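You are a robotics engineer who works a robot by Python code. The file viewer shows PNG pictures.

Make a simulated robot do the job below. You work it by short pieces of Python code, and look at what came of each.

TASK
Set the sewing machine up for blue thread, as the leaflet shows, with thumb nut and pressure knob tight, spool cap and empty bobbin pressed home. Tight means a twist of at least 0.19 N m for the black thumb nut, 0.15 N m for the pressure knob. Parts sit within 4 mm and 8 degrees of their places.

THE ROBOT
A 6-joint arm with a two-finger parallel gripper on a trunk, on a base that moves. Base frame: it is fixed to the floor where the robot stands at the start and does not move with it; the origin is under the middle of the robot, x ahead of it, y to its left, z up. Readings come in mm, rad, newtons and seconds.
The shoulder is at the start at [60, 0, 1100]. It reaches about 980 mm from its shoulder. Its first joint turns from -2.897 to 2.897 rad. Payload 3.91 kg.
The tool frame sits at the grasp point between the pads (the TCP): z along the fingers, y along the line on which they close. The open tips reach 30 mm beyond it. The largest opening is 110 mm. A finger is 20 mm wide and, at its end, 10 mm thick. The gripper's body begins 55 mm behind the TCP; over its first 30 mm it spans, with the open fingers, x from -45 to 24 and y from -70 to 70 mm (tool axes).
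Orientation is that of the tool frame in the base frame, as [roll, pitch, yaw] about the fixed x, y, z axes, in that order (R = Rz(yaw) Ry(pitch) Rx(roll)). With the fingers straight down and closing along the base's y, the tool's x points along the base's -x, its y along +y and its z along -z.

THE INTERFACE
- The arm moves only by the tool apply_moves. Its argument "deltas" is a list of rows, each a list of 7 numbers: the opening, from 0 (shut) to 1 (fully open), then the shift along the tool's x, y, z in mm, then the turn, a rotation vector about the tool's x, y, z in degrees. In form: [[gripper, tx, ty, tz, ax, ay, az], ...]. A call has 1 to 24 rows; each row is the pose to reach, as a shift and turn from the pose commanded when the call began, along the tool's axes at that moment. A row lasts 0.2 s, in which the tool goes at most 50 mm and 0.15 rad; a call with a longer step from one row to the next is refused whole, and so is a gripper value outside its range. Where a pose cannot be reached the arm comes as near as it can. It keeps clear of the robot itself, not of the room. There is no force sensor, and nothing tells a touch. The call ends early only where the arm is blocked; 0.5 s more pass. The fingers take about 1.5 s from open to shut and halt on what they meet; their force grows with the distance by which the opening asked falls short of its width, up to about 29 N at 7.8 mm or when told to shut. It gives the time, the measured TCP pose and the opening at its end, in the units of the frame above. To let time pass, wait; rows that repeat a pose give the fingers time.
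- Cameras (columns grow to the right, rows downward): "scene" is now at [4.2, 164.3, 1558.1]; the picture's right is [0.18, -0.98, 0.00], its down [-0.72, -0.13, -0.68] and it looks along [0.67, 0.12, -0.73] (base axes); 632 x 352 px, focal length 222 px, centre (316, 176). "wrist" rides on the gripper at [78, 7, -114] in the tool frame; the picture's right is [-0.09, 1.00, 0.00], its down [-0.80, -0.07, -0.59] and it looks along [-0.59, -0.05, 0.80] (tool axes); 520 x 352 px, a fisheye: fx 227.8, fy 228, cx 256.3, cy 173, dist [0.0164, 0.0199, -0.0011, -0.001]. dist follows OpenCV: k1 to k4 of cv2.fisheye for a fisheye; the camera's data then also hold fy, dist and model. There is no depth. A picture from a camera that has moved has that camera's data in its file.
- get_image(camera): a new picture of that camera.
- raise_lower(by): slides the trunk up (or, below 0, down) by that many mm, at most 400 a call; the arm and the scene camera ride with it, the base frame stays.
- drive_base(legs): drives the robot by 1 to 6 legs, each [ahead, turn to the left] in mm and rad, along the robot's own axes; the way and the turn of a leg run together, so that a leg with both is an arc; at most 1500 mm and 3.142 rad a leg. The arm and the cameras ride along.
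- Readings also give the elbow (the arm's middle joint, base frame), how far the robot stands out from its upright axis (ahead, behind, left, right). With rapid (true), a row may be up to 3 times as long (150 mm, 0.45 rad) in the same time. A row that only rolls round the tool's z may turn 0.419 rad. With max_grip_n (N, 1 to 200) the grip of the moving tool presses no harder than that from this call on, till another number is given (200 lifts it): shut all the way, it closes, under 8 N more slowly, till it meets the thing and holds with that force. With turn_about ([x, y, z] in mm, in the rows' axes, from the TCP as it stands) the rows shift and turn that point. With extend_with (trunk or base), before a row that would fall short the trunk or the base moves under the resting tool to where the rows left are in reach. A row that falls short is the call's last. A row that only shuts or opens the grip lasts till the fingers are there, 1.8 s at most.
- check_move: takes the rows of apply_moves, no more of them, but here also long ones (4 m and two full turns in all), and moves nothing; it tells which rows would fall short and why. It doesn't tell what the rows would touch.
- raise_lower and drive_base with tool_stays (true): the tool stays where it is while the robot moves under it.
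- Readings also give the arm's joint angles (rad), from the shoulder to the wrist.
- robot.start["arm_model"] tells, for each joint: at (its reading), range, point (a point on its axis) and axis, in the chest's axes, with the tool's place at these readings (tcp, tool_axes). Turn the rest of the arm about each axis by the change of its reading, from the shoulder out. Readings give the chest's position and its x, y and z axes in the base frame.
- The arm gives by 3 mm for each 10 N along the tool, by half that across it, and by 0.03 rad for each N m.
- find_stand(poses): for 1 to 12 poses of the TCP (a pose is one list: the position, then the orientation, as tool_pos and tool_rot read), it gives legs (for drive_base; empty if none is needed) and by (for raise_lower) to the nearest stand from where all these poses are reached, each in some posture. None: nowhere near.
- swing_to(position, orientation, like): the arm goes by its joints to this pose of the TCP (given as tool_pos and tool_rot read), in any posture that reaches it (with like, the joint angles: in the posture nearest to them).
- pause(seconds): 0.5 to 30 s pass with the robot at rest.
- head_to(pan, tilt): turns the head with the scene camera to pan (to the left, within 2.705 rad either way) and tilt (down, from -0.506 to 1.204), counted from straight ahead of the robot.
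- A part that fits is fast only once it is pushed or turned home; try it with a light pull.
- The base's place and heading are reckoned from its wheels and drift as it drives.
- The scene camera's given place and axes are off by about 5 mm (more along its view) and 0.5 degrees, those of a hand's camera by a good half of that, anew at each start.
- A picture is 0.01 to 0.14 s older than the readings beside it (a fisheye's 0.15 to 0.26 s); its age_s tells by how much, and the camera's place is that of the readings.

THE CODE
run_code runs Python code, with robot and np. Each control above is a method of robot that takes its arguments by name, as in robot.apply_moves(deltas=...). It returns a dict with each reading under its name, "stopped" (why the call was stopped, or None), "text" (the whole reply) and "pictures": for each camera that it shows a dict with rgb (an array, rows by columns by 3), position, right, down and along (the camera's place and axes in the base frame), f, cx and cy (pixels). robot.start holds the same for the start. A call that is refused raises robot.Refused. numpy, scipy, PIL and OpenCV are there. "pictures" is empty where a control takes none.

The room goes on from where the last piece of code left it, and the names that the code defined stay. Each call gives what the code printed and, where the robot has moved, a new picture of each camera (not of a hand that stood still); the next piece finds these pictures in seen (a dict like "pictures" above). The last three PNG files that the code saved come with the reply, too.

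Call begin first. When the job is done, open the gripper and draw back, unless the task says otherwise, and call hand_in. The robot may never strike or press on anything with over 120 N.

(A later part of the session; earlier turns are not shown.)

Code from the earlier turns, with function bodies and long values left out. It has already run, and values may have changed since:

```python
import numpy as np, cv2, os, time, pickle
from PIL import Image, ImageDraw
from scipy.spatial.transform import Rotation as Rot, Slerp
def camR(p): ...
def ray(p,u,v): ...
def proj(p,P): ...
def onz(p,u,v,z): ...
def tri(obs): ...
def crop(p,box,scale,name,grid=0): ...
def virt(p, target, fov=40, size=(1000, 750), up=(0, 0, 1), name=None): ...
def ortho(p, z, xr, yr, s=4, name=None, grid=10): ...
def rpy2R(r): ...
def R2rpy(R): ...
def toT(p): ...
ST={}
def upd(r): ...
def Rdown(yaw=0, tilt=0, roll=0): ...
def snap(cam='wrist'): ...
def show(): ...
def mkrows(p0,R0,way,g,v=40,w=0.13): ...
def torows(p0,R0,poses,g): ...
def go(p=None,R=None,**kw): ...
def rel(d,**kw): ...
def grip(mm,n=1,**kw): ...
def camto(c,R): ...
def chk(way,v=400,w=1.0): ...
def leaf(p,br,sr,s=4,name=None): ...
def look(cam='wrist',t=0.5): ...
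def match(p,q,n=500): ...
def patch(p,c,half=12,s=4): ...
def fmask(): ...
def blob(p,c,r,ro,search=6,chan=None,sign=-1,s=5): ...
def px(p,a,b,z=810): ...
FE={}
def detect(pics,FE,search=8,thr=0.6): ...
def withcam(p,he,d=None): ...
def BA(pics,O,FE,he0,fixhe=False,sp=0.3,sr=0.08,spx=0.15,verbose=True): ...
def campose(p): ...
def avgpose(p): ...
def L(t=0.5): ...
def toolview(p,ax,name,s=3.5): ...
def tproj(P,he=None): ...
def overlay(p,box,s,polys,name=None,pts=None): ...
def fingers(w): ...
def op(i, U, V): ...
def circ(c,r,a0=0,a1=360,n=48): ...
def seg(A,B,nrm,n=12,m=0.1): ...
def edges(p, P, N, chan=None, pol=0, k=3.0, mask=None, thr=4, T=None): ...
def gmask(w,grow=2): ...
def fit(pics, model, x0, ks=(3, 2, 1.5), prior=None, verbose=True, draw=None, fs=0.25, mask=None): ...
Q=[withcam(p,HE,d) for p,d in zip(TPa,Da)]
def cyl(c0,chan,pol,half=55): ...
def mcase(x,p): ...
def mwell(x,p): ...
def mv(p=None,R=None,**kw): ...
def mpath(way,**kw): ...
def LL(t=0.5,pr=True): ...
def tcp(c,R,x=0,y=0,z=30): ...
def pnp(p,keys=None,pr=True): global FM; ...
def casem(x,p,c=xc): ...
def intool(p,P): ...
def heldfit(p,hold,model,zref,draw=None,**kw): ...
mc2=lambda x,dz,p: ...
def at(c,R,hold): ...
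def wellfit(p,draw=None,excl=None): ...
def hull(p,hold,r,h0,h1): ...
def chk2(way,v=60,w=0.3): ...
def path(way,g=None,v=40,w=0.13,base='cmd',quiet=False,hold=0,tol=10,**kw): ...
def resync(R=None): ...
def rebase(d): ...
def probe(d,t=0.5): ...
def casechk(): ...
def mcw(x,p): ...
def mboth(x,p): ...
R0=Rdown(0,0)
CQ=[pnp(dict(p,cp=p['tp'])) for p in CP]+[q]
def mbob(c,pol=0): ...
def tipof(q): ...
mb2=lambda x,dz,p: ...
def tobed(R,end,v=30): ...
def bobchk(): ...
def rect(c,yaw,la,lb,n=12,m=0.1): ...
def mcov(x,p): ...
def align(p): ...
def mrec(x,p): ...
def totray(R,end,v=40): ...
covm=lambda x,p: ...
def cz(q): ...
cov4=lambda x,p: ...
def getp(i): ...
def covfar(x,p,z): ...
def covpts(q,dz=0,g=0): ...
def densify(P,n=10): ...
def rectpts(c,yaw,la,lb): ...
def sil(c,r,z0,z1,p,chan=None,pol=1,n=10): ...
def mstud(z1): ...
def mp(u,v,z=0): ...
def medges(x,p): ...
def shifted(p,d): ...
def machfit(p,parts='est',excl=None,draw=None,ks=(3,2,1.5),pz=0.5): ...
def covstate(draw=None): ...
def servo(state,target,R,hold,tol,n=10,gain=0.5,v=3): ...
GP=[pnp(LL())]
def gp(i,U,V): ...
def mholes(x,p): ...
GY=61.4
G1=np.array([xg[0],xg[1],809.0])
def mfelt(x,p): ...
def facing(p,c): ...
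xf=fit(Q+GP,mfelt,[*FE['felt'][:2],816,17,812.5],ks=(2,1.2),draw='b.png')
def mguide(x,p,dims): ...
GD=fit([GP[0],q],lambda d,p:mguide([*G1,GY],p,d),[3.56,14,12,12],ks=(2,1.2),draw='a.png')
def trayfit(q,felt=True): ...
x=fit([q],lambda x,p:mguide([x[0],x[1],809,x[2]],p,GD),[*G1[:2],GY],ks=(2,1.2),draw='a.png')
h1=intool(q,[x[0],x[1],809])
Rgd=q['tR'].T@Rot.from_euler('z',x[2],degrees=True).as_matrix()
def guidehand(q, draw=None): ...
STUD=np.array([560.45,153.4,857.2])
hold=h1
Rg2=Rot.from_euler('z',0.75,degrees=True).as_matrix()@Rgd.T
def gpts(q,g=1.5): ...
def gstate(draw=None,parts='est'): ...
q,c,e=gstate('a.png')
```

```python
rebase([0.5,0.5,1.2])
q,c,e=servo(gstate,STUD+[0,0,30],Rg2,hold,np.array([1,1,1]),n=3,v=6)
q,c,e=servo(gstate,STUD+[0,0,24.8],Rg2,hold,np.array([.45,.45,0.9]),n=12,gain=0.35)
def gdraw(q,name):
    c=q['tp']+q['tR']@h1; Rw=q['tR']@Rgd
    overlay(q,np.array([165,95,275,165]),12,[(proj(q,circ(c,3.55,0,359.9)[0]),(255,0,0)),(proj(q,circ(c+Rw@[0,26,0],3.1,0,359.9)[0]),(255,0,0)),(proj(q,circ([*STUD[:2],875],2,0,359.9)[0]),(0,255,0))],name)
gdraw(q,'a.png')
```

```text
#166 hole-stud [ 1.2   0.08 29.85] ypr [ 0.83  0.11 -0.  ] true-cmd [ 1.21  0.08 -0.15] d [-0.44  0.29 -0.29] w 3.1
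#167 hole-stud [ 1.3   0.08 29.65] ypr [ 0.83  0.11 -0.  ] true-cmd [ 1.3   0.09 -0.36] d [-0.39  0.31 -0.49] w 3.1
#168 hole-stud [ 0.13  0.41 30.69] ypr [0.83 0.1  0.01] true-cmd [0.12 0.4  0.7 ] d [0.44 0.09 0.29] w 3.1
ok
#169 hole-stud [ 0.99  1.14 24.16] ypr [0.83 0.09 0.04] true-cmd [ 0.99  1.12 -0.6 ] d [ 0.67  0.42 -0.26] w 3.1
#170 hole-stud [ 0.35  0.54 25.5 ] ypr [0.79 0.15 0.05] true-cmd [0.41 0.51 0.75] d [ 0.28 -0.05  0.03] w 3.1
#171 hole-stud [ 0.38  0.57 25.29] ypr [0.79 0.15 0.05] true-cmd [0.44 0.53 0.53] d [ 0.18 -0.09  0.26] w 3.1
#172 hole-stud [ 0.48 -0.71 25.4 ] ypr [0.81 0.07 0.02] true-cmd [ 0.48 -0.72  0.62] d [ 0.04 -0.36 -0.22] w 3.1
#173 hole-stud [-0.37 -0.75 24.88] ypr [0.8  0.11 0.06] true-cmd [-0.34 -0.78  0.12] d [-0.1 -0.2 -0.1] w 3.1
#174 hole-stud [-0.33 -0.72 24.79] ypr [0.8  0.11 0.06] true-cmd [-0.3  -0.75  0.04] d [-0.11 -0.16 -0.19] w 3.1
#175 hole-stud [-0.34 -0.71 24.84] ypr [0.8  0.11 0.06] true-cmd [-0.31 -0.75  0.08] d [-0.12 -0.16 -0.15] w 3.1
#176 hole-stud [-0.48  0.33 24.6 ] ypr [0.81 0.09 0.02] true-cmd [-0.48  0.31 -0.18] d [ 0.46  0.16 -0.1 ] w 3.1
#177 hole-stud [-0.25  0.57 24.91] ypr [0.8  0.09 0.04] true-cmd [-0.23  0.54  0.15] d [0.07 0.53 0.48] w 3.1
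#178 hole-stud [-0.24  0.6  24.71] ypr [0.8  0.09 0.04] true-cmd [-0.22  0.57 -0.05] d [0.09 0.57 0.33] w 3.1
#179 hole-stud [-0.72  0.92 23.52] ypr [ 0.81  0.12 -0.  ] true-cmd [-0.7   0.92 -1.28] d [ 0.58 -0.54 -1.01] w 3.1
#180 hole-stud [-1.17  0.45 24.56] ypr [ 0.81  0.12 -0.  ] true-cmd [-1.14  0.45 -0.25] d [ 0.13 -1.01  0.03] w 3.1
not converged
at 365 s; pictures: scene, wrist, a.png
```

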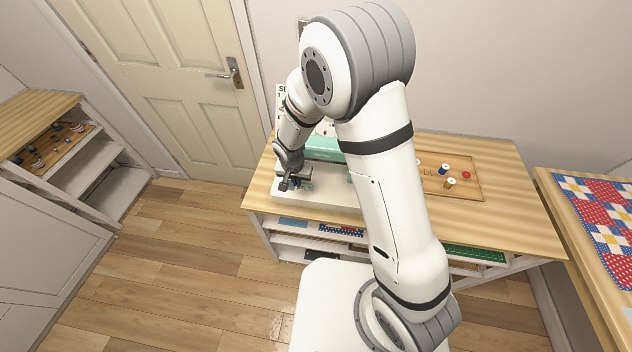

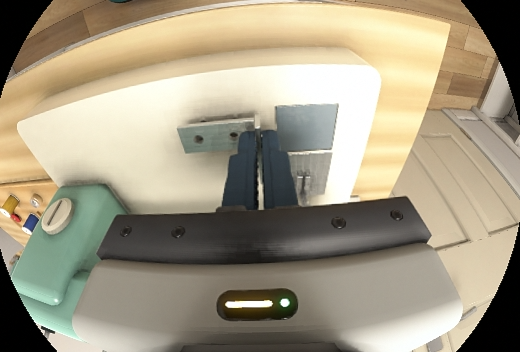

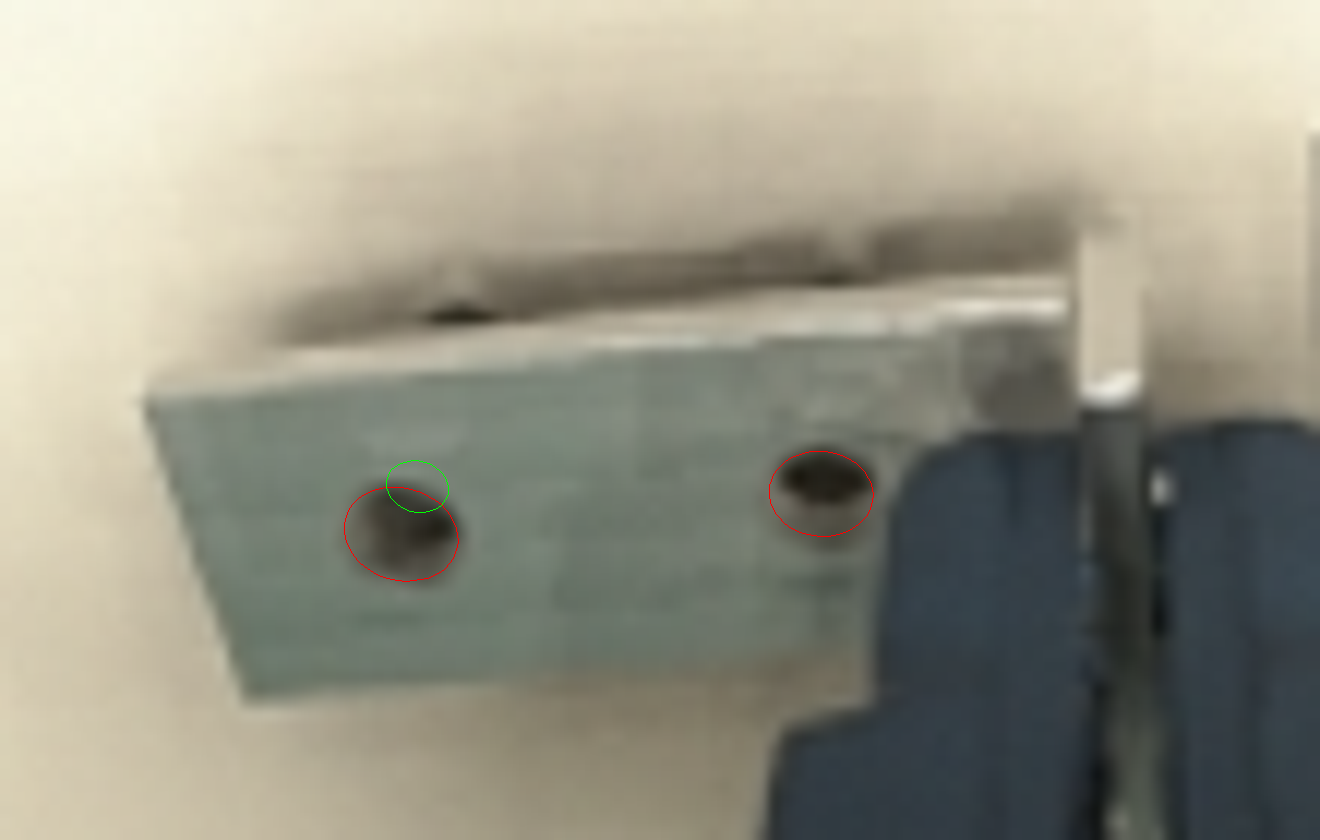

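```python
def ghand(q): 
    import io,contextlib
    with contextlib.redirect_stdout(io.StringIO()): x=guidehand(q)
    return x
for z in (22.5,20.5,18.5,16.5):
    mv(at(STUD+[0,0,z],Rg2,hold),Rg2,v=1); q,c,e=gstate(); x=ghand(q); print('    hand',x)
    if (q['tp']-q['cp'])[2]>1.8 or q['w']>3.6: break
gdraw(q,'a.png')
```

```text
#181 hole-stud [ 0.57 -0.23 22.84] ypr [0.83 0.1  0.03] true-cmd [ 0.57 -0.25  0.36] d [ 0.11  0.51 -0.78] w 3.1
    hand [-0.    0.27 -0.21 -0.05  0.73  0.46]
#182 hole-stud [ 0.07 -0.48 22.2 ] ypr [ 0.81  0.16 -0.12] true-cmd [ 0.12 -0.41  1.6 ] d [ 0.31 -0.45  0.15] w 3.1
    hand [-0.25 -0.1  -0.12  0.4   0.91  0.31]
#183 hole-stud [ 0.68  0.32 18.61] ypr [0.78 0.07 0.04] true-cmd [0.7  0.29 0.14] d [ 0.26  1.49 -2.41] w 3.1
    hand [-0.38 -0.16  0.    0.67  0.89  0.14]
#184 hole-stud [ 0.16 -0.09 16.74] ypr [0.79 0.11 0.02] true-cmd [ 0.2  -0.1   0.26] d [ 0.79 -0.41 -0.54] w 3.1
    hand [-0.34  0.18 -0.72  0.28  0.17  0.1 ]
at 370 s; pictures: scene, wrist, a.png
```

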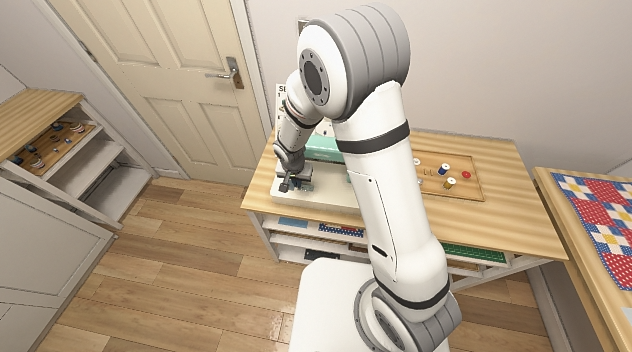

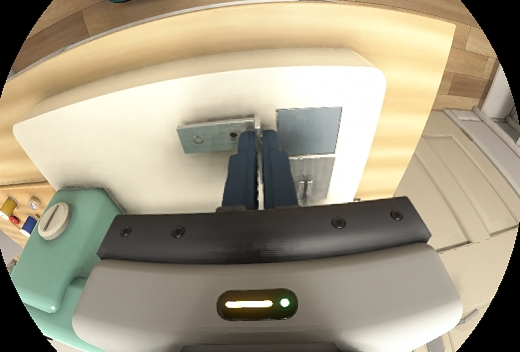

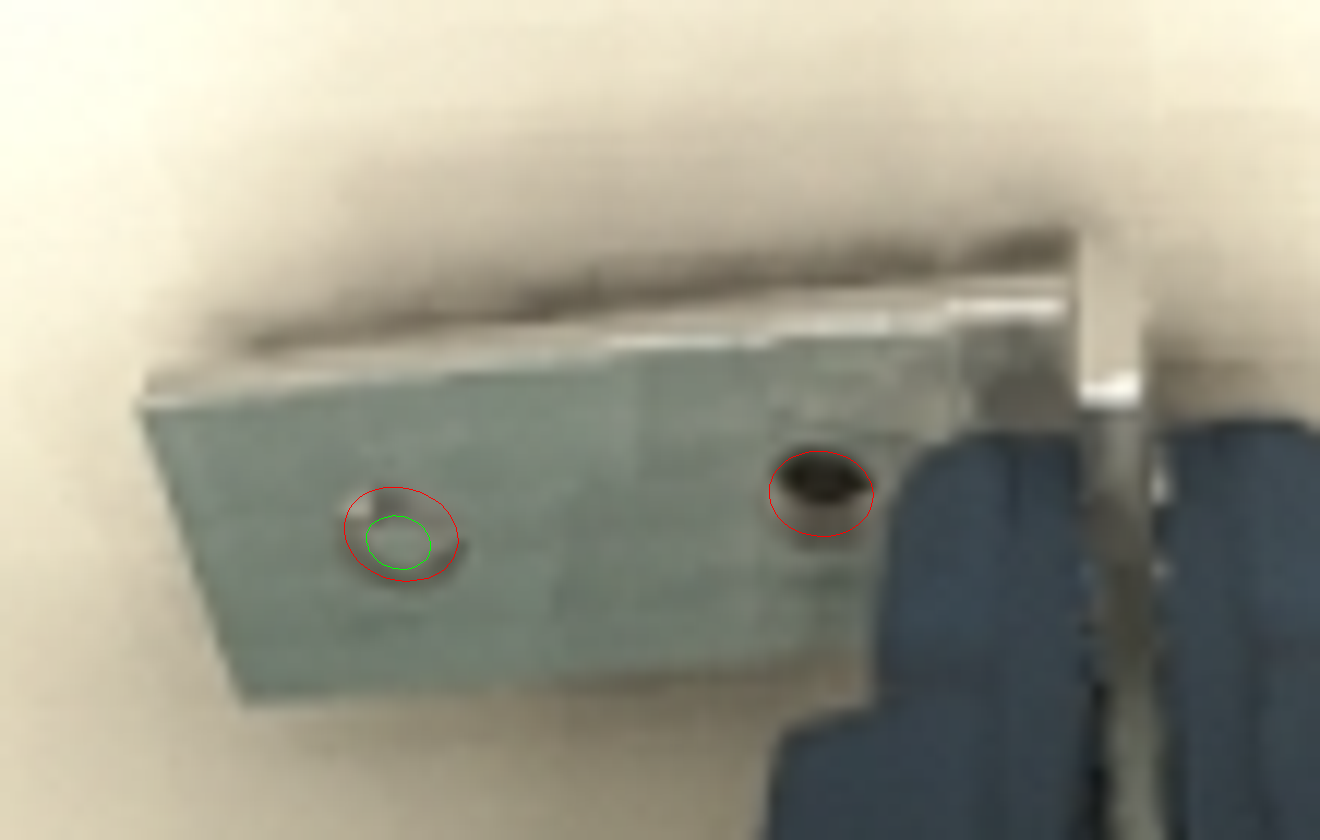

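```python
rebase([0.3,0,0.2])
for z in (14,12,10,8,6,4.2):
    mv(at(STUD+[0,0,z],Rg2,hold),Rg2,v=1); q,c,e=gstate(); x=ghand(q); print('    hand',x)
    if (q['tp']-q['cp'])[2]>1.9 or q['w']>3.6: break
gdraw(q,'a.png')
```

```text
#185 hole-stud [ 0.36 -0.2  14.6 ] ypr [0.74 0.05 0.14] true-cmd [ 0.4  -0.29  0.71] d [ 0.21  0.33 -0.82] w 3.1
    hand [-0.39 -0.2   0.    0.23  1.34  0.09]
#186 hole-stud [ 0.13 -0.4  12.59] ypr [0.77 0.06 0.1 ] true-cmd [ 0.15 -0.46  0.67] d [0.42 0.14 0.1 ] w 3.1
    hand [-0.31 -0.   -0.29  0.29  1.81  0.47]
#187 hole-stud [-0.   -0.24 10.1 ] ypr [ 0.74  0.08 -0.01] true-cmd [ 0.05 -0.23  0.09] d [-0.19 -0.1  -0.24] w 3.1
    hand [-0.56 -0.13 -0.01 -0.16  1.36  0.39]
#188 hole-stud [0.1  0.01 8.51] ypr [0.75 0.07 0.03] true-cmd [ 0.14 -0.01  0.54] d [-0.16  0.41 -0.47] w 3.1
    hand [-1.77 -1.23  2.62  0.    0.4   0.05]
#189 hole-stud [0.78 1.36 4.63] ypr [0.77 0.06 0.  ] true-cmd [ 0.8   1.36 -1.37] d [ 1.07  1.34 -2.2 ] w 3.1
    hand [-1.24 -0.68  1.88  1.61  1.02  0.02]
#190 hole-stud [-0.55 -0.56  5.22] ypr [ 0.85 -0.06 -0.01] true-cmd [-0.66 -0.56  1.02] d [-0.33  0.04  0.03] w 3.1
    hand [ 0.12 -0.25  0.12 -0.53 -2.69 -0.37]
at 378 s; pictures: scene, wrist, a.png
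```

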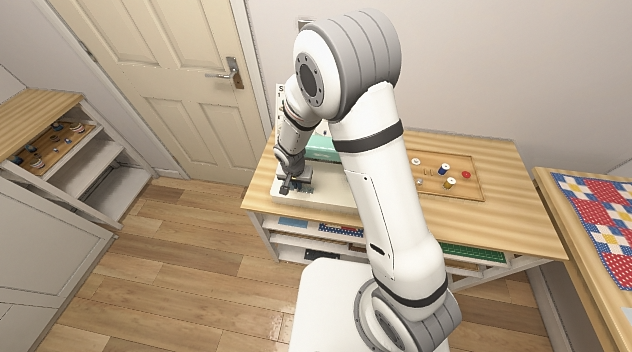

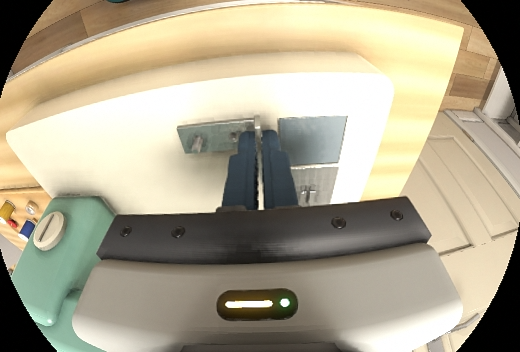

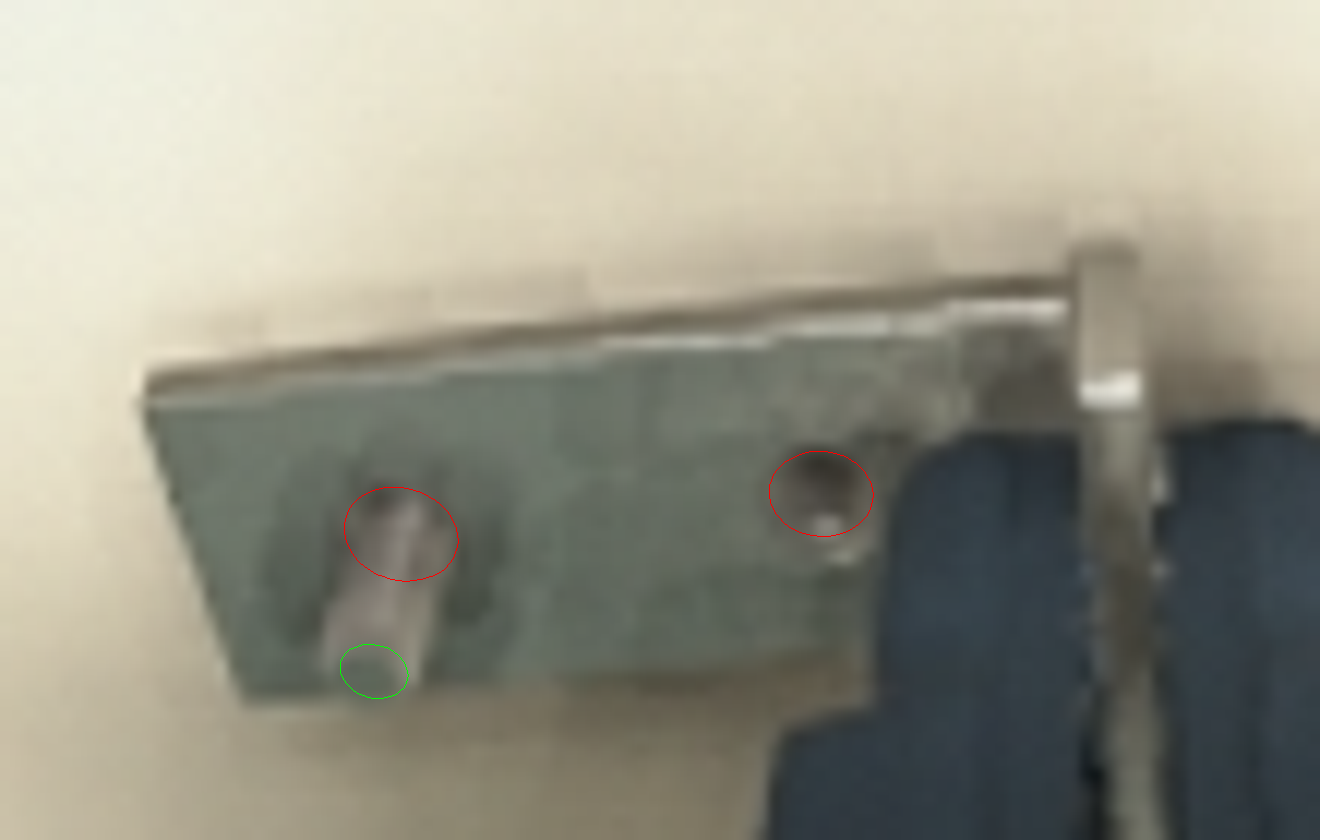

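```python
rel([0,0,-0.8],quiet=True); q,c,e=gstate()
grip(8,n=2); rel([0,0,25],v=6,quiet=True); grip(70)
mv([535,175,930],R0); V1=LL(); V1,d=machfit(V1,'e')
mv([525,190,930],Rdown(-50,0)); V2=LL()
Is=[np.array(ortho(p,860.9,(535,615),(130,215),9,None,10)) for p in (V1,V2)]
Image.fromarray(np.hstack(Is)).save('b.png')
```

```text
#191 hole-stud [-0.11 -0.17  4.49] ypr [ 0.85 -0.06 -0.01] true-cmd [-0.23 -0.16  1.08] d [ 0.06  0.45 -0.7 ] w 3.1
grip 8 -> 8.3 None
grip 70 -> 69.8 None
#192 cmd [535. 175. 930.] tip [533.55 174.2  899.37] meas-cmd [-1.42 -0.95 -0.63] [ 0.29  0.07 -0.16] w 69.8 q [0.009, 0.51, 0.709]
#193 cmd [525. 190. 930.] tip [524.07 190.04 899.71] meas-cmd [-0.93  0.02 -0.29] [ 0.03 -0.01 -0.26] w 69.8 q [0.002, 0.515, 1.632]
at 386 s; pictures: scene, wrist, b.png
```

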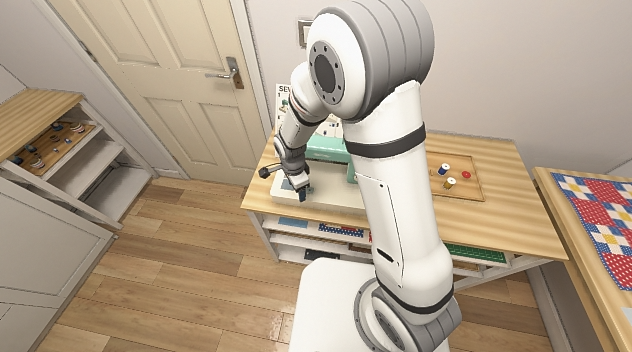

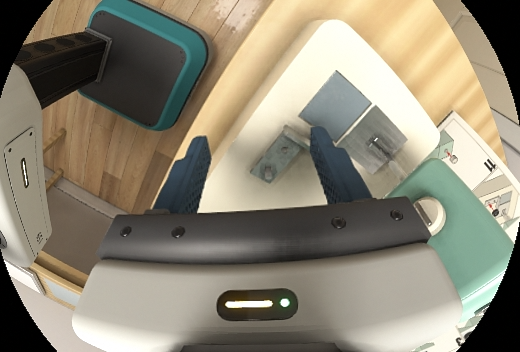

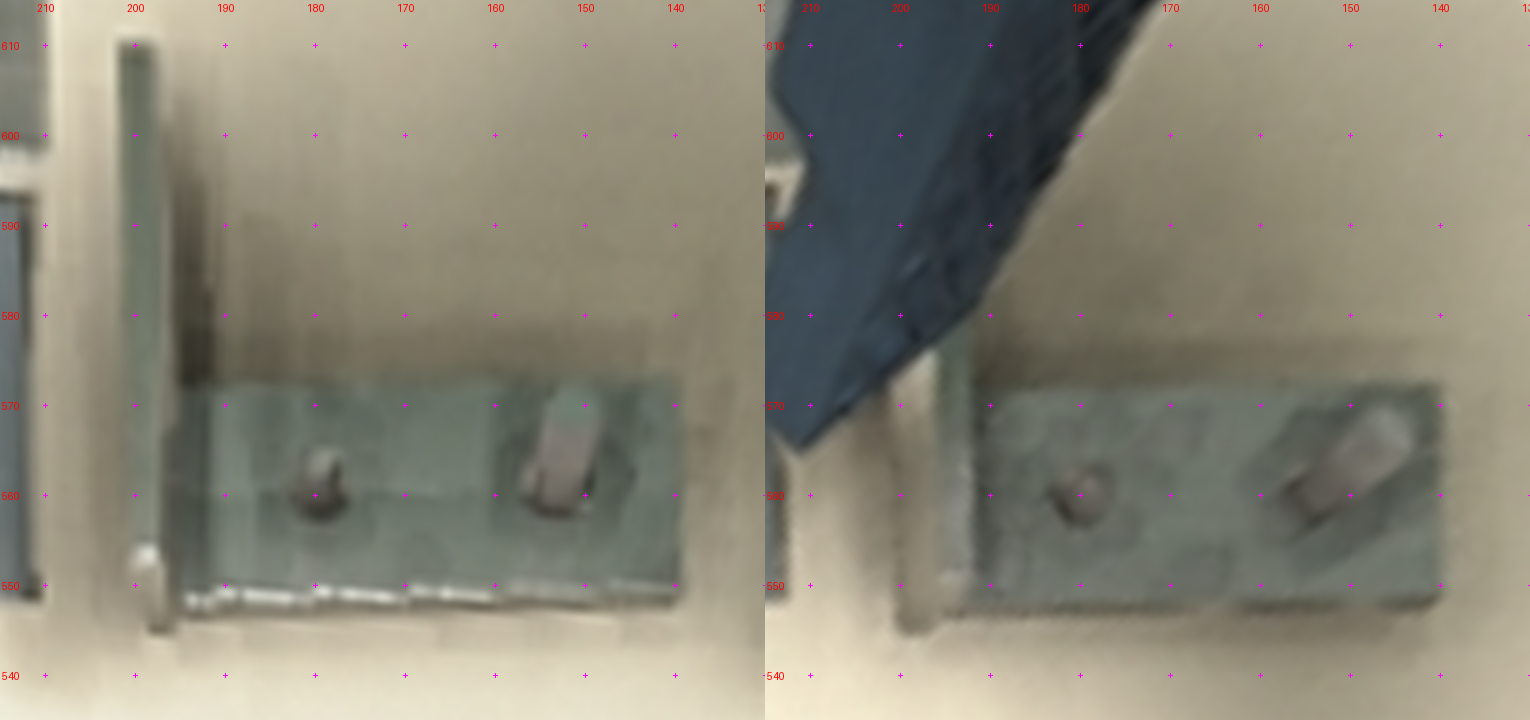

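```python
mpath([([525,190,1150],R0),([480,50,1450],Rdown(90,0)),([480,50,1470],Rdown(175,0))],w=0.14)
upd(robot.head_to(pan=0,tilt=0.05)); grip(32)
s4=look('scene'); print(s4['position'])
def toolview2(p,x0,name,s=5):
    us=np.arange(-100,100,1/s); zs=np.arange(-160,40,1/s); U,Z=np.meshgrid(us,zs)
    P=np.stack([0*U+x0,U,Z],-1)
    m=proj(p,p['tp']+P@p['tR'].T).astype(np.float32); I=Image.fromarray(cv2.remap(p['rgb'],m[...,0],m[...,1],cv2.INTER_CUBIC)); d=ImageDraw.Draw(I)
    for u in range(-90,100,10):
        d.text(((u+100)*s-6,2),str(u),fill=(255,0,0))
        for z in range(-150,40,10):
            d.ellipse([(u+100)*s-1.5,(z+160)*s-1.5,(u+100)*s+1.5,(z+160)*s+1.5],fill=(255,0,255)); d.text((2,(z+160)*s-5),str(z),fill=(255,0,0))
    I.save(name)
toolview2(s4,-45,'a.png')
```

```text
grip 32 -> 31.8 None
[ 163.01   41.62 1629.9 ]
at 396 s; pictures: scene, wrist, a.png
```

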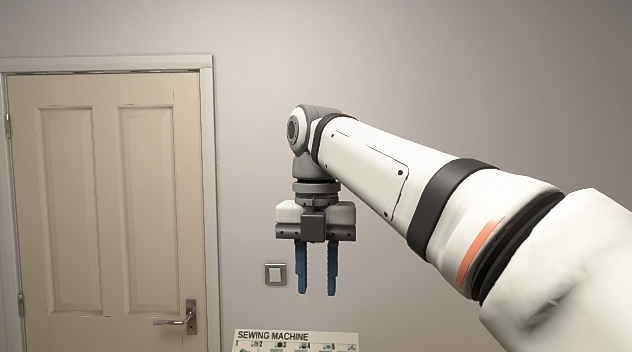

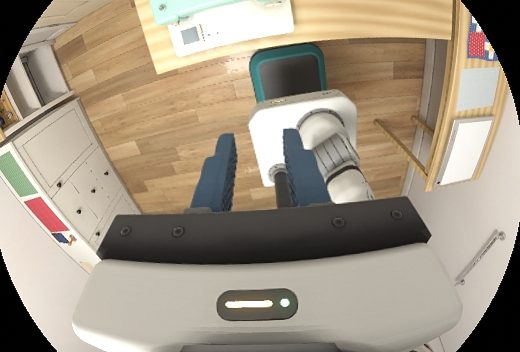

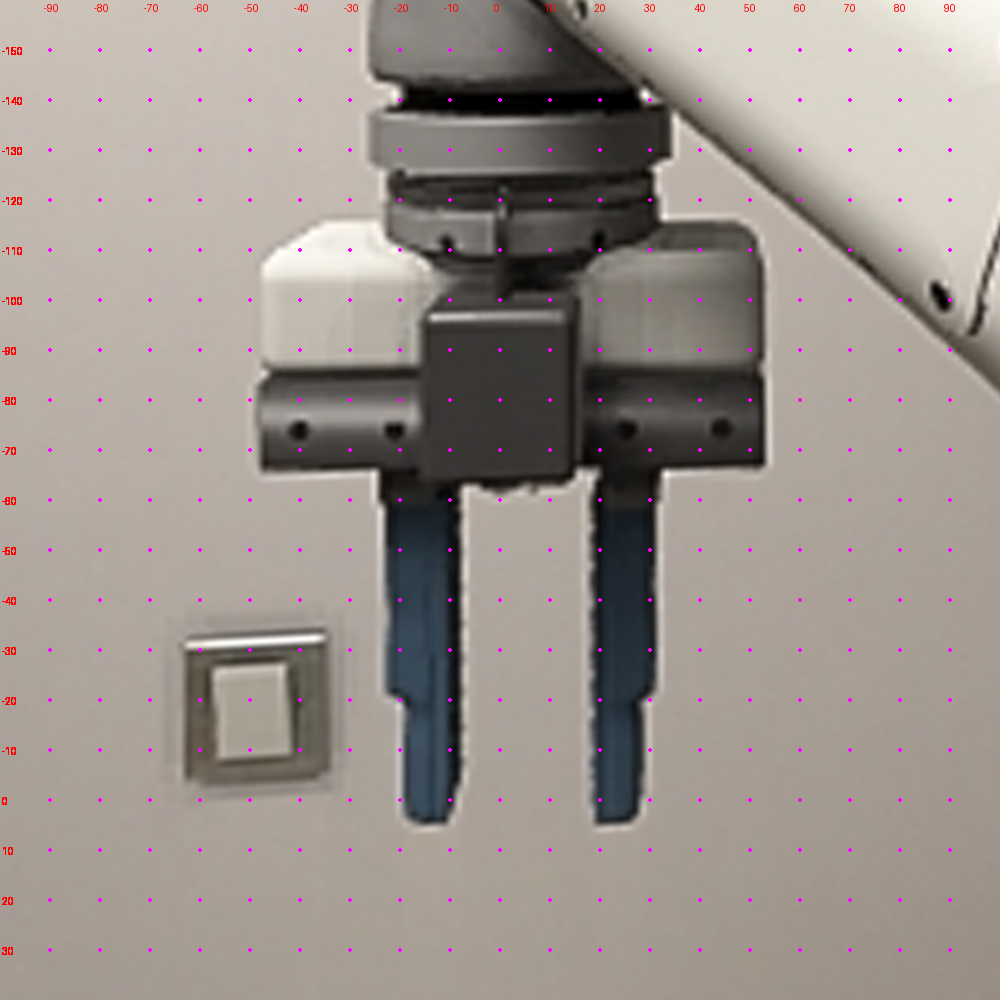

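```python
upd(robot.head_to(pan=0.15,tilt=0.95))
mpath([([520,0,1400],Rdown(60,0)),([740,-230,1165],R0),([845,-195,970],R0),(tcp([849.6,-190.5,850],R0),R0)],w=0.14)
grip(36)
TRAYK=['bs','ys','felt','cap','eb','nut']
q=pnp(LL())
def poly(c,ap,ph,n=12,k=3):
    out=[]
    for i in range(n):
        t=np.radians(ph+360/n*i); N=np.array([np.cos(t),np.sin(t),0]); T=np.array([-N[1],N[0],0]); h=ap*np.tan(np.pi/n)
        out.append(seg(np.array(c)+ap*N-h*T,np.array(c)+ap*N+h*T,N,k,0.2))
    return out
def mnut(x,p):
    # a,b,ztop,zbot,apothem,phase,hole r
    out=[]; v=p['position']-np.array([*NC[:2],0]); v[2]=0; v/=np.linalg.norm(v)
    for (P,N),(P2,_),(_,N0) in zip(poly(x[:3],x[4],x[5]),poly([x[0],x[1],x[3]],x[4],x[5]),poly(x[:3],x[4],NPH)):
        s=N0[0]@v
        if s<-0.1: out.append((P,N,None,1))
        elif s>0.5: out.append((P2,N,None,1))
    out.append((*circ(x[:3],x[6],n=16),None,1)); return out
NC=FE['nut']
for NPH in (0,10,20):
    xn=fit(CQ+[q],mnut,[*NC,806,12.4,NPH,3.3],ks=(1.5,1.2,1.2),draw='a.png')
```

```text
grip 36 -> 35.7 None
#195 cmd [ 849.6 -190.5  880. ] tip [ 847.98 -190.62  849.59] meas-cmd [-1.48 -0.19 -0.41] [0.14 0.26 0.07] w 35.7 q [0.002, 0.838, -0.133]
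   pnp ['bs', 'cap', 'eb', 'nut'] [ 0.1   0.97 -0.28 -0.   -0.01 -0.  ] res 2.8 tip [ 848.09 -189.65  849.31] true-cmd [-1.38  0.78 -0.69]
fit [ 849.54 -190.49  819.09  809.39   12.53    1.83    3.25] n 263 mad 0.094
fit [ 849.53 -190.51  819.09  809.43   12.54    1.89    3.25] n 272 mad 0.097
fit [ 849.53 -190.51  819.11  809.37   12.56   30.53    3.25] n 266 mad 0.103
at 406 s; pictures: scene, wrist, a.png
```

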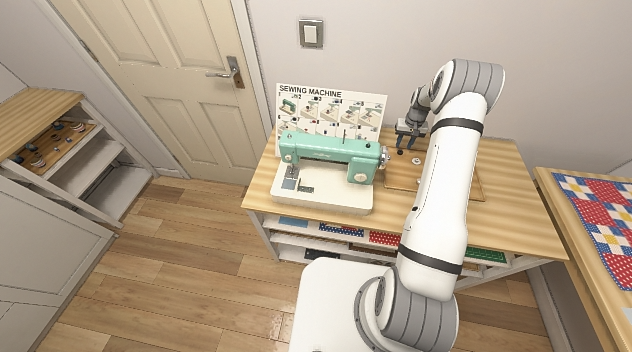

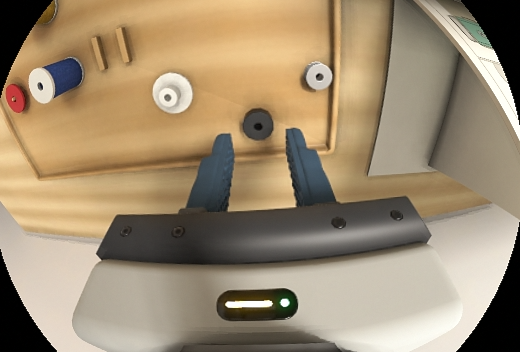

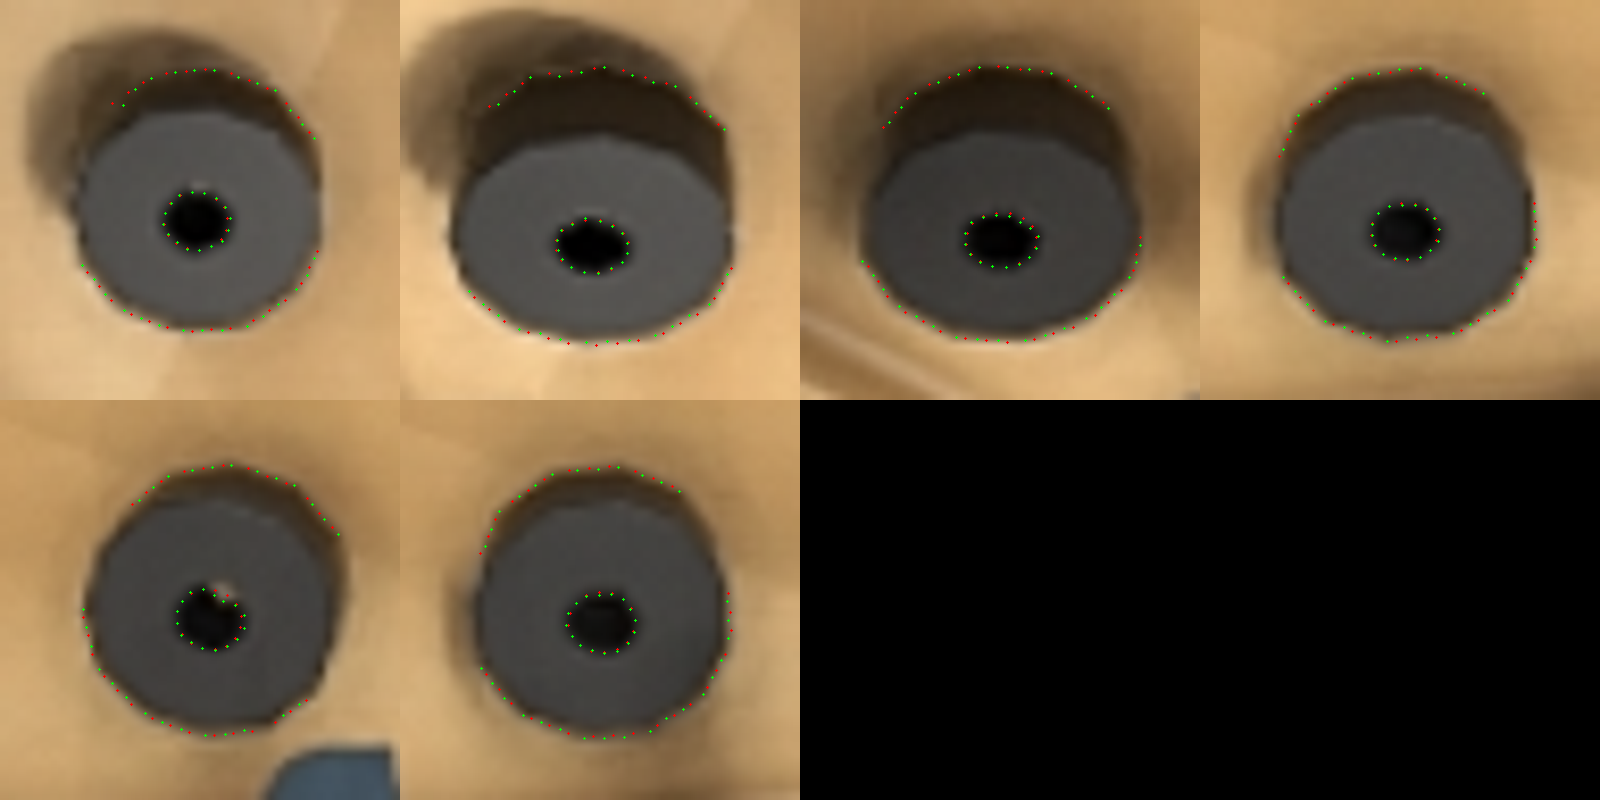

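```python
NC=np.array([849.53,-190.5,819.1]); NPH=1.5; Rn=Rdown(1.5,0)
ST['cR']=Rot.from_rotvec([0.14,0.2,0.0],degrees=True).as_matrix()@ST['cR']
rebase([-1.2,0.5,-0.7])
def traystate():
    q=pnp(LL(pr=False),pr=False); c=q['tp']+q['tR']@hold; print('#%d'%q['id'],'pt',c,'true-cmd',q['tp']-q['cp'],'rot',Rot.from_matrix(q['tR']@q['cR'].T).as_rotvec(degrees=True)); return q,c
hold=np.array([0,0,30.])
q,c=servo(traystate,NC+[0,0,6],Rn,hold,np.array([1,1,1.]),n=3,v=8)
q,c=servo(traystate,NC+[0,0,-6.8],Rn,hold,np.array([.5,.7,.5]),n=8,v=3)
grip(0,max_grip_n=20); q=pnp(LL())
nut2=lambda x,dz,p: mnut([x[0],x[1],819.1+dz,809.4+dz,12.55,NPH,3.25],p)
x=fit([q],lambda x,p:nut2(x,0,p),NC[:2],ks=(2,1.2),draw='a.png'); hold=intool(q,[*x,819.1]); print(hold)
rel([0,0,15],v=5,quiet=True); q=LL(); NC0=NC.copy(); h=heldfit(q,hold,nut2,819.1,'b.png',ks=(2,1.2))
```

```text
#196 pt [ 848.88 -190.46  825.24] true-cmd [-0.66 -0.04  0.14] rot [ 0.16 -0.01 -0.16]
ok
#197 pt [ 849.79 -190.46  812.33] true-cmd [ 0.24 -0.07  0.03] rot [ 0.22 -0.04 -0.12]
ok
grip 0 -> 24.1 None
#198 cmd [ 849.53 -190.5   842.3 ] tip [ 849.66 -191.1   811.88] meas-cmd [ 0.17 -0.68 -0.42] [ 0.15  0.07 -0.23] w 24.1 q [0.003, 0.785, -0.157]
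   pnp ['cap', 'eb', 'nut'] [ 0.25  0.59 -0.24 -0.04  0.01  0.09] res 2.0 tip [ 849.91 -190.53  811.64] true-cmd [ 0.43 -0.09 -0.66]
fit [ 849.79 -190.81] n 35 mad 0.127
[ 0.14 -0.26 22.54]
#199 cmd [ 849.53 -190.5   857.3 ] tip [ 848.32 -192.37  826.73] meas-cmd [-1.19 -1.96 -0.57] [ 0.16  0.04 -0.21] w 24.1 q [0.003, 0.803, -0.159]
fit [ 848.25 -192.62] n 35 mad 0.176
   in tool [ 0.08 -0.23 22.54]
at 413 s; pictures: scene, wrist, a.png, b.png
```

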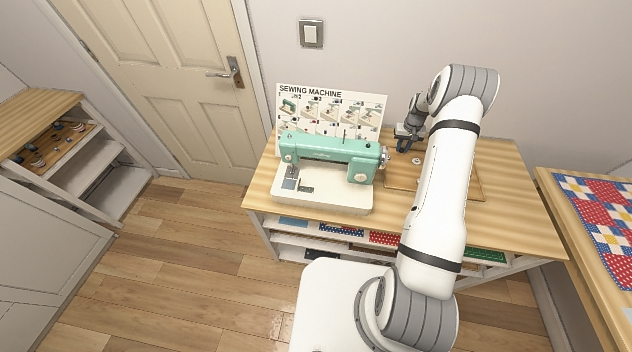

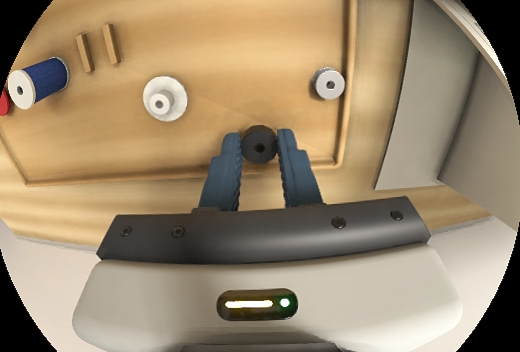

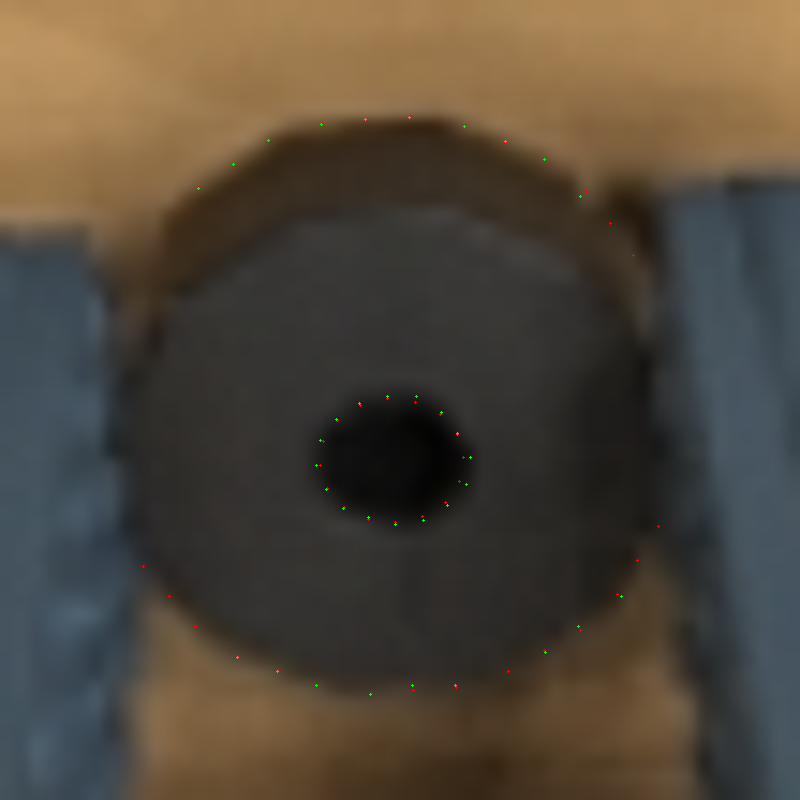

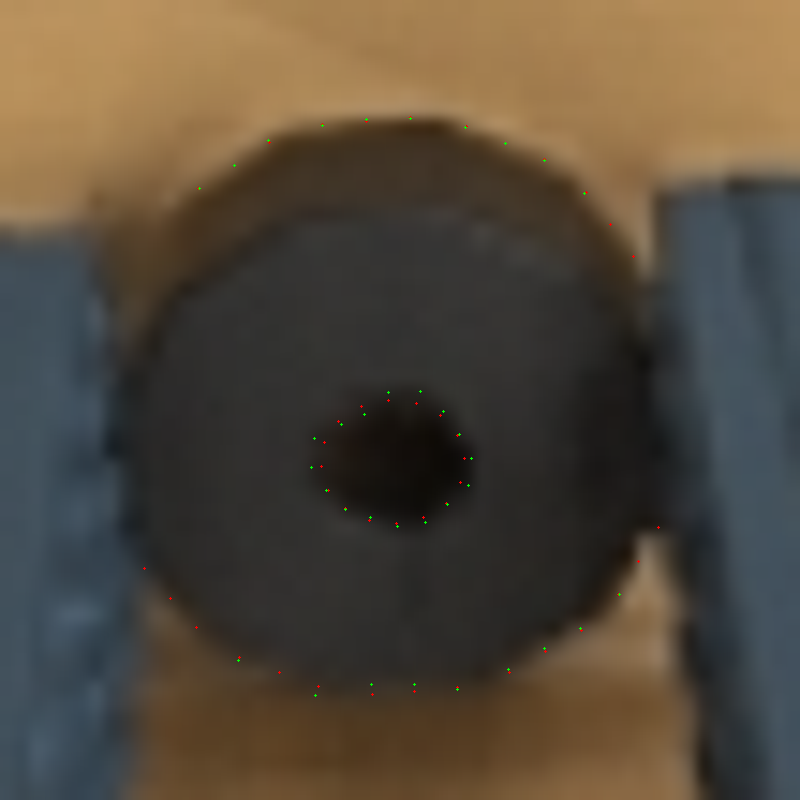

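```python
Rs=Rdown(40,0)
tobed(R0,at(STUD+[-15,0,60],R0,hold),v=25)
def nstate(draw=None):
    q=LL(pr=False); ex=np.vstack([hull(q,hold,14.5,1,-14)])
    q,d=machfit(q,'er',excl=ex,draw=draw)
    c=q['tp']+q['tR']@hold; e=Rot.from_matrix(q['tR']@np.diag([-1.,1,-1])).as_euler('ZYX',degrees=True)
    print('#%d'%q['id'],'top-stud',c-STUD,'ypr',e,'true-cmd',q['tp']-q['cp'],'d',d,'w',q['w']); return q,c,e
q,c,e=nstate('a.png')
mv(at(STUD+[-8,0,50],Rs,hold),Rs,v=6); q,c,e=nstate('b.png')
fit([q],lambda x,p:sil(x,2.9,863,873,p),STUD[:2],ks=(2,1.5),prior=[1,1],draw='c.png')
```

```text
#200 top-stud [-14.64  -1.68  59.18] ypr [-0.24  0.    0.07] true-cmd [ 0.36 -1.71 -0.82] d [ 0.01 -0.26 -0.46] w 24.1
#201 top-stud [-6.17  3.55 44.38] ypr [39.83 -0.31 -0.22] true-cmd [ 1.68  3.54 -5.62] d [ 0.5   3.56 -5.22] w 24.1
fit [560.05 154.46] n 9 mad 0.138
at 424 s; pictures: scene, wrist, a.png, b.png, c.png
```

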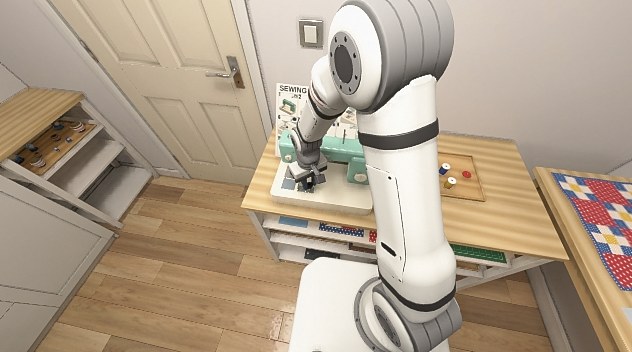

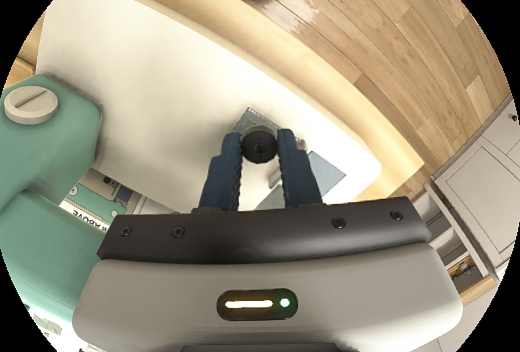

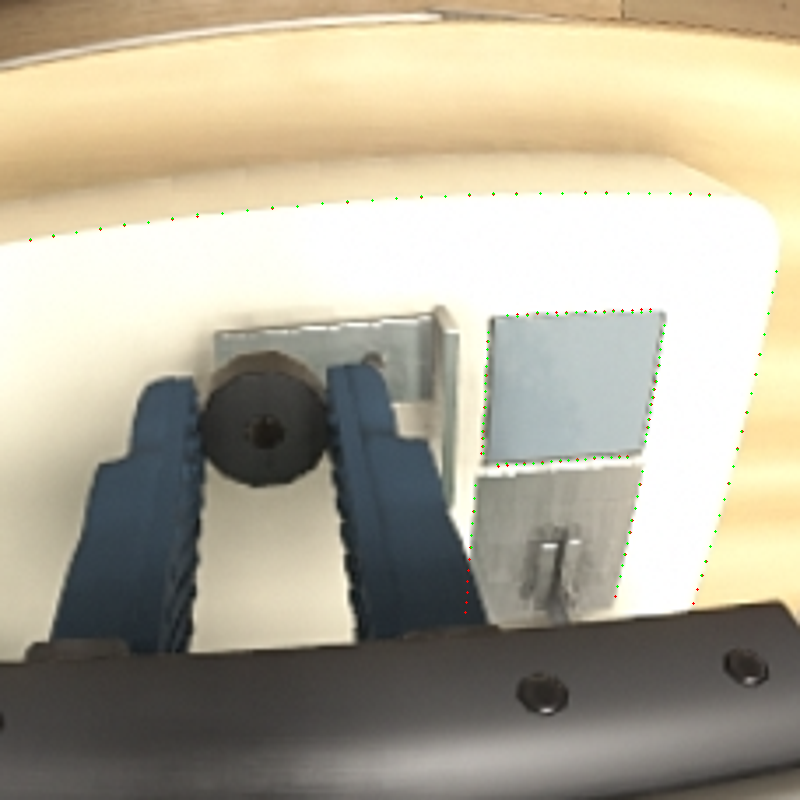

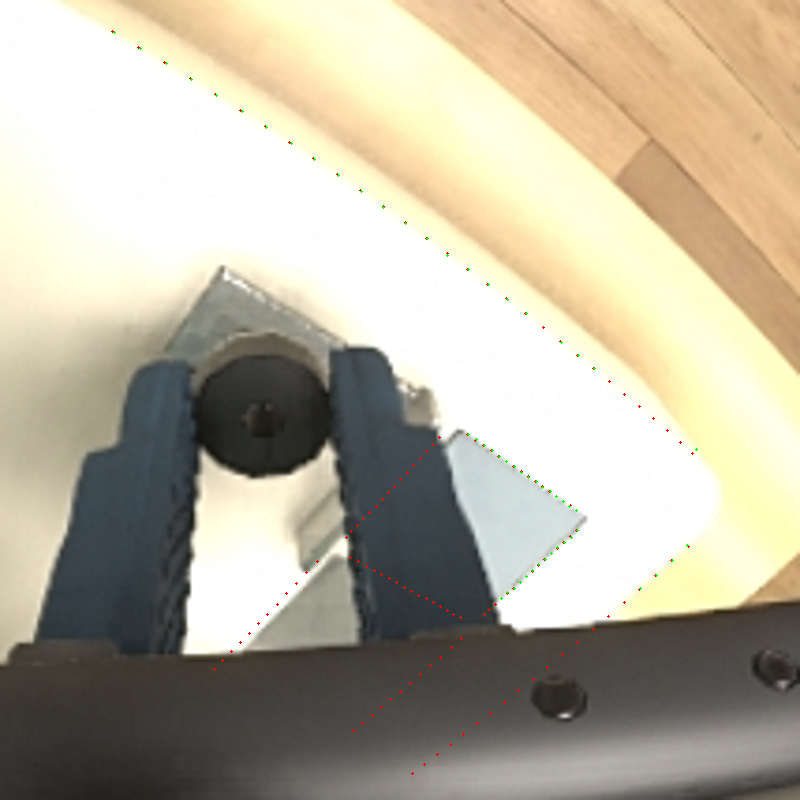

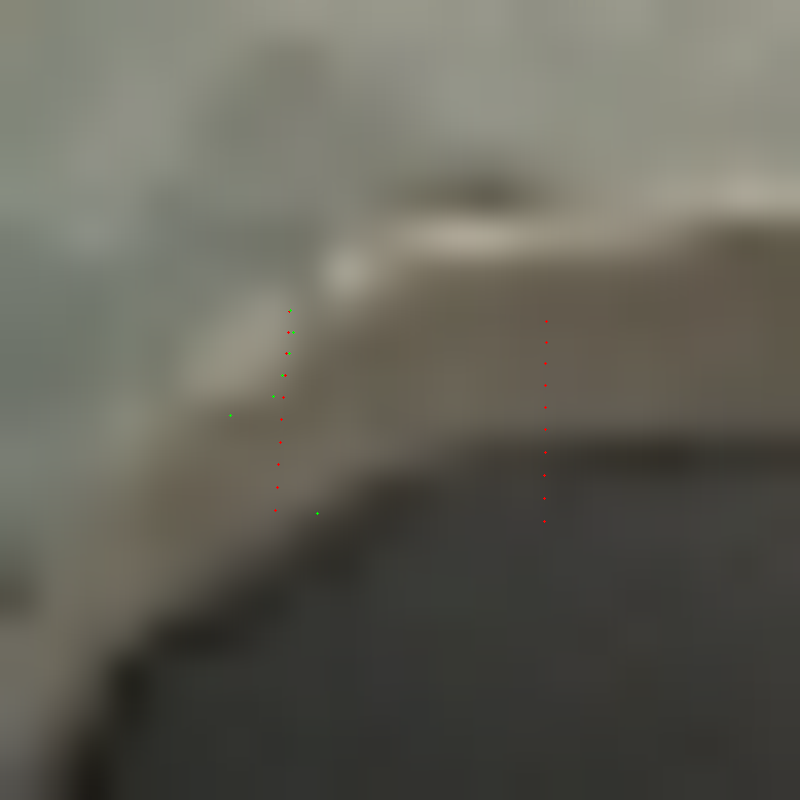

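```python
def nstate(draw=None,parts='er'):
    q=LL(pr=False); ex=np.vstack([hull(q,hold,14.5,1,-14)])
    q,d=machfit(q,parts,excl=ex,draw=draw,pz=0.2)
    c=q['tp']+q['tR']@hold; e=Rot.from_matrix(q['tR']@np.diag([-1.,1,-1])).as_euler('ZYX',degrees=True)
    print('#%d'%q['id'],'top-stud',c-STUD,'ypr',e,'true-cmd',q['tp']-q['cp'],'d',d,'w',q['w']); return q,c,e
rebase([0.4,-0.8,-0.6])
q,c,e=servo(nstate,STUD+[0,0,42],R0,hold,np.array([1,1,1]),n=3,v=6)
q,c,e=servo(nstate,STUD+[0,0,35],R0,hold,np.array([.5,.5,1]),n=6,gain=0.35)
NB=np.array([225,115,295,175])
for z in (33,31.5,30,28.5,27):
    mv(at(STUD+[0,0,z],R0,hold),R0,v=1); q,c,e=nstate(); 
    h=heldfit(q,hold,nut2,819.1,ks=(2,1.2),verbose=False)
    if (q['tp']-q['cp'])[2]>1.6: break
crop(q,(210,100,310,180),10,'a.png')
```

```text
#202 top-stud [ 0.71 -0.01 42.33] ypr [ 0.09 -0.24 -0.23] true-cmd [0.62 0.08 0.33] d [-0.81 -0.35 -0.28] w 24.1
ok
#203 top-stud [ 0.53  0.31 34.33] ypr [ 0.13 -0.22 -0.21] true-cmd [ 0.44  0.39 -0.67] d [ 0.59 -0.69  0.03] w 24.1
#204 top-stud [-0.31  0.15 34.28] ypr [ 0.13 -0.19 -0.24] true-cmd [-0.39  0.25 -0.72] d [ 0.64 -0.82 -0.62] w 24.1
ok
#205 top-stud [-0.13 -0.87 32.95] ypr [ 0.13 -0.24 -0.22] true-cmd [-0.23 -0.78 -0.05] d [ 0.06 -1.25 -0.04] w 24.1
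   in tool [-0.07 -0.54 22.55]
#206 top-stud [ 0.7  -0.66 32.96] ypr [ 0.12 -0.11 -0.19] true-cmd [ 0.65 -0.59  1.46] d [ 0.31 -1.53 -0.87] w 24.1
   in tool [-0.05 -0.52 22.55]
#207 top-stud [ 0.99 -0.29 30.13] ypr [ 0.14 -0.26 -0.17] true-cmd [ 0.89 -0.23  0.12] d [-0.4  -0.2  -0.93] w 23.5
   in tool [ 0.44 -0.84 22.54]
#208 top-stud [ 0.7  -0.38 29.13] ypr [ 0.14 -0.23 -0.19] true-cmd [ 0.61 -0.31  0.63] d [-0.65 -1.28  0.61] w 23.5
   in tool [ 0.39 -0.69 22.55]
#209 top-stud [ 0.77 -0.27 27.71] ypr [ 0.12 -0.2  -0.22] true-cmd [ 0.69 -0.18  0.7 ] d [ 0.22 -0.57 -0.48] w 23.5
   in tool [ 0.24 -0.89 22.55]
at 434 s; pictures: scene, wrist, a.png
```

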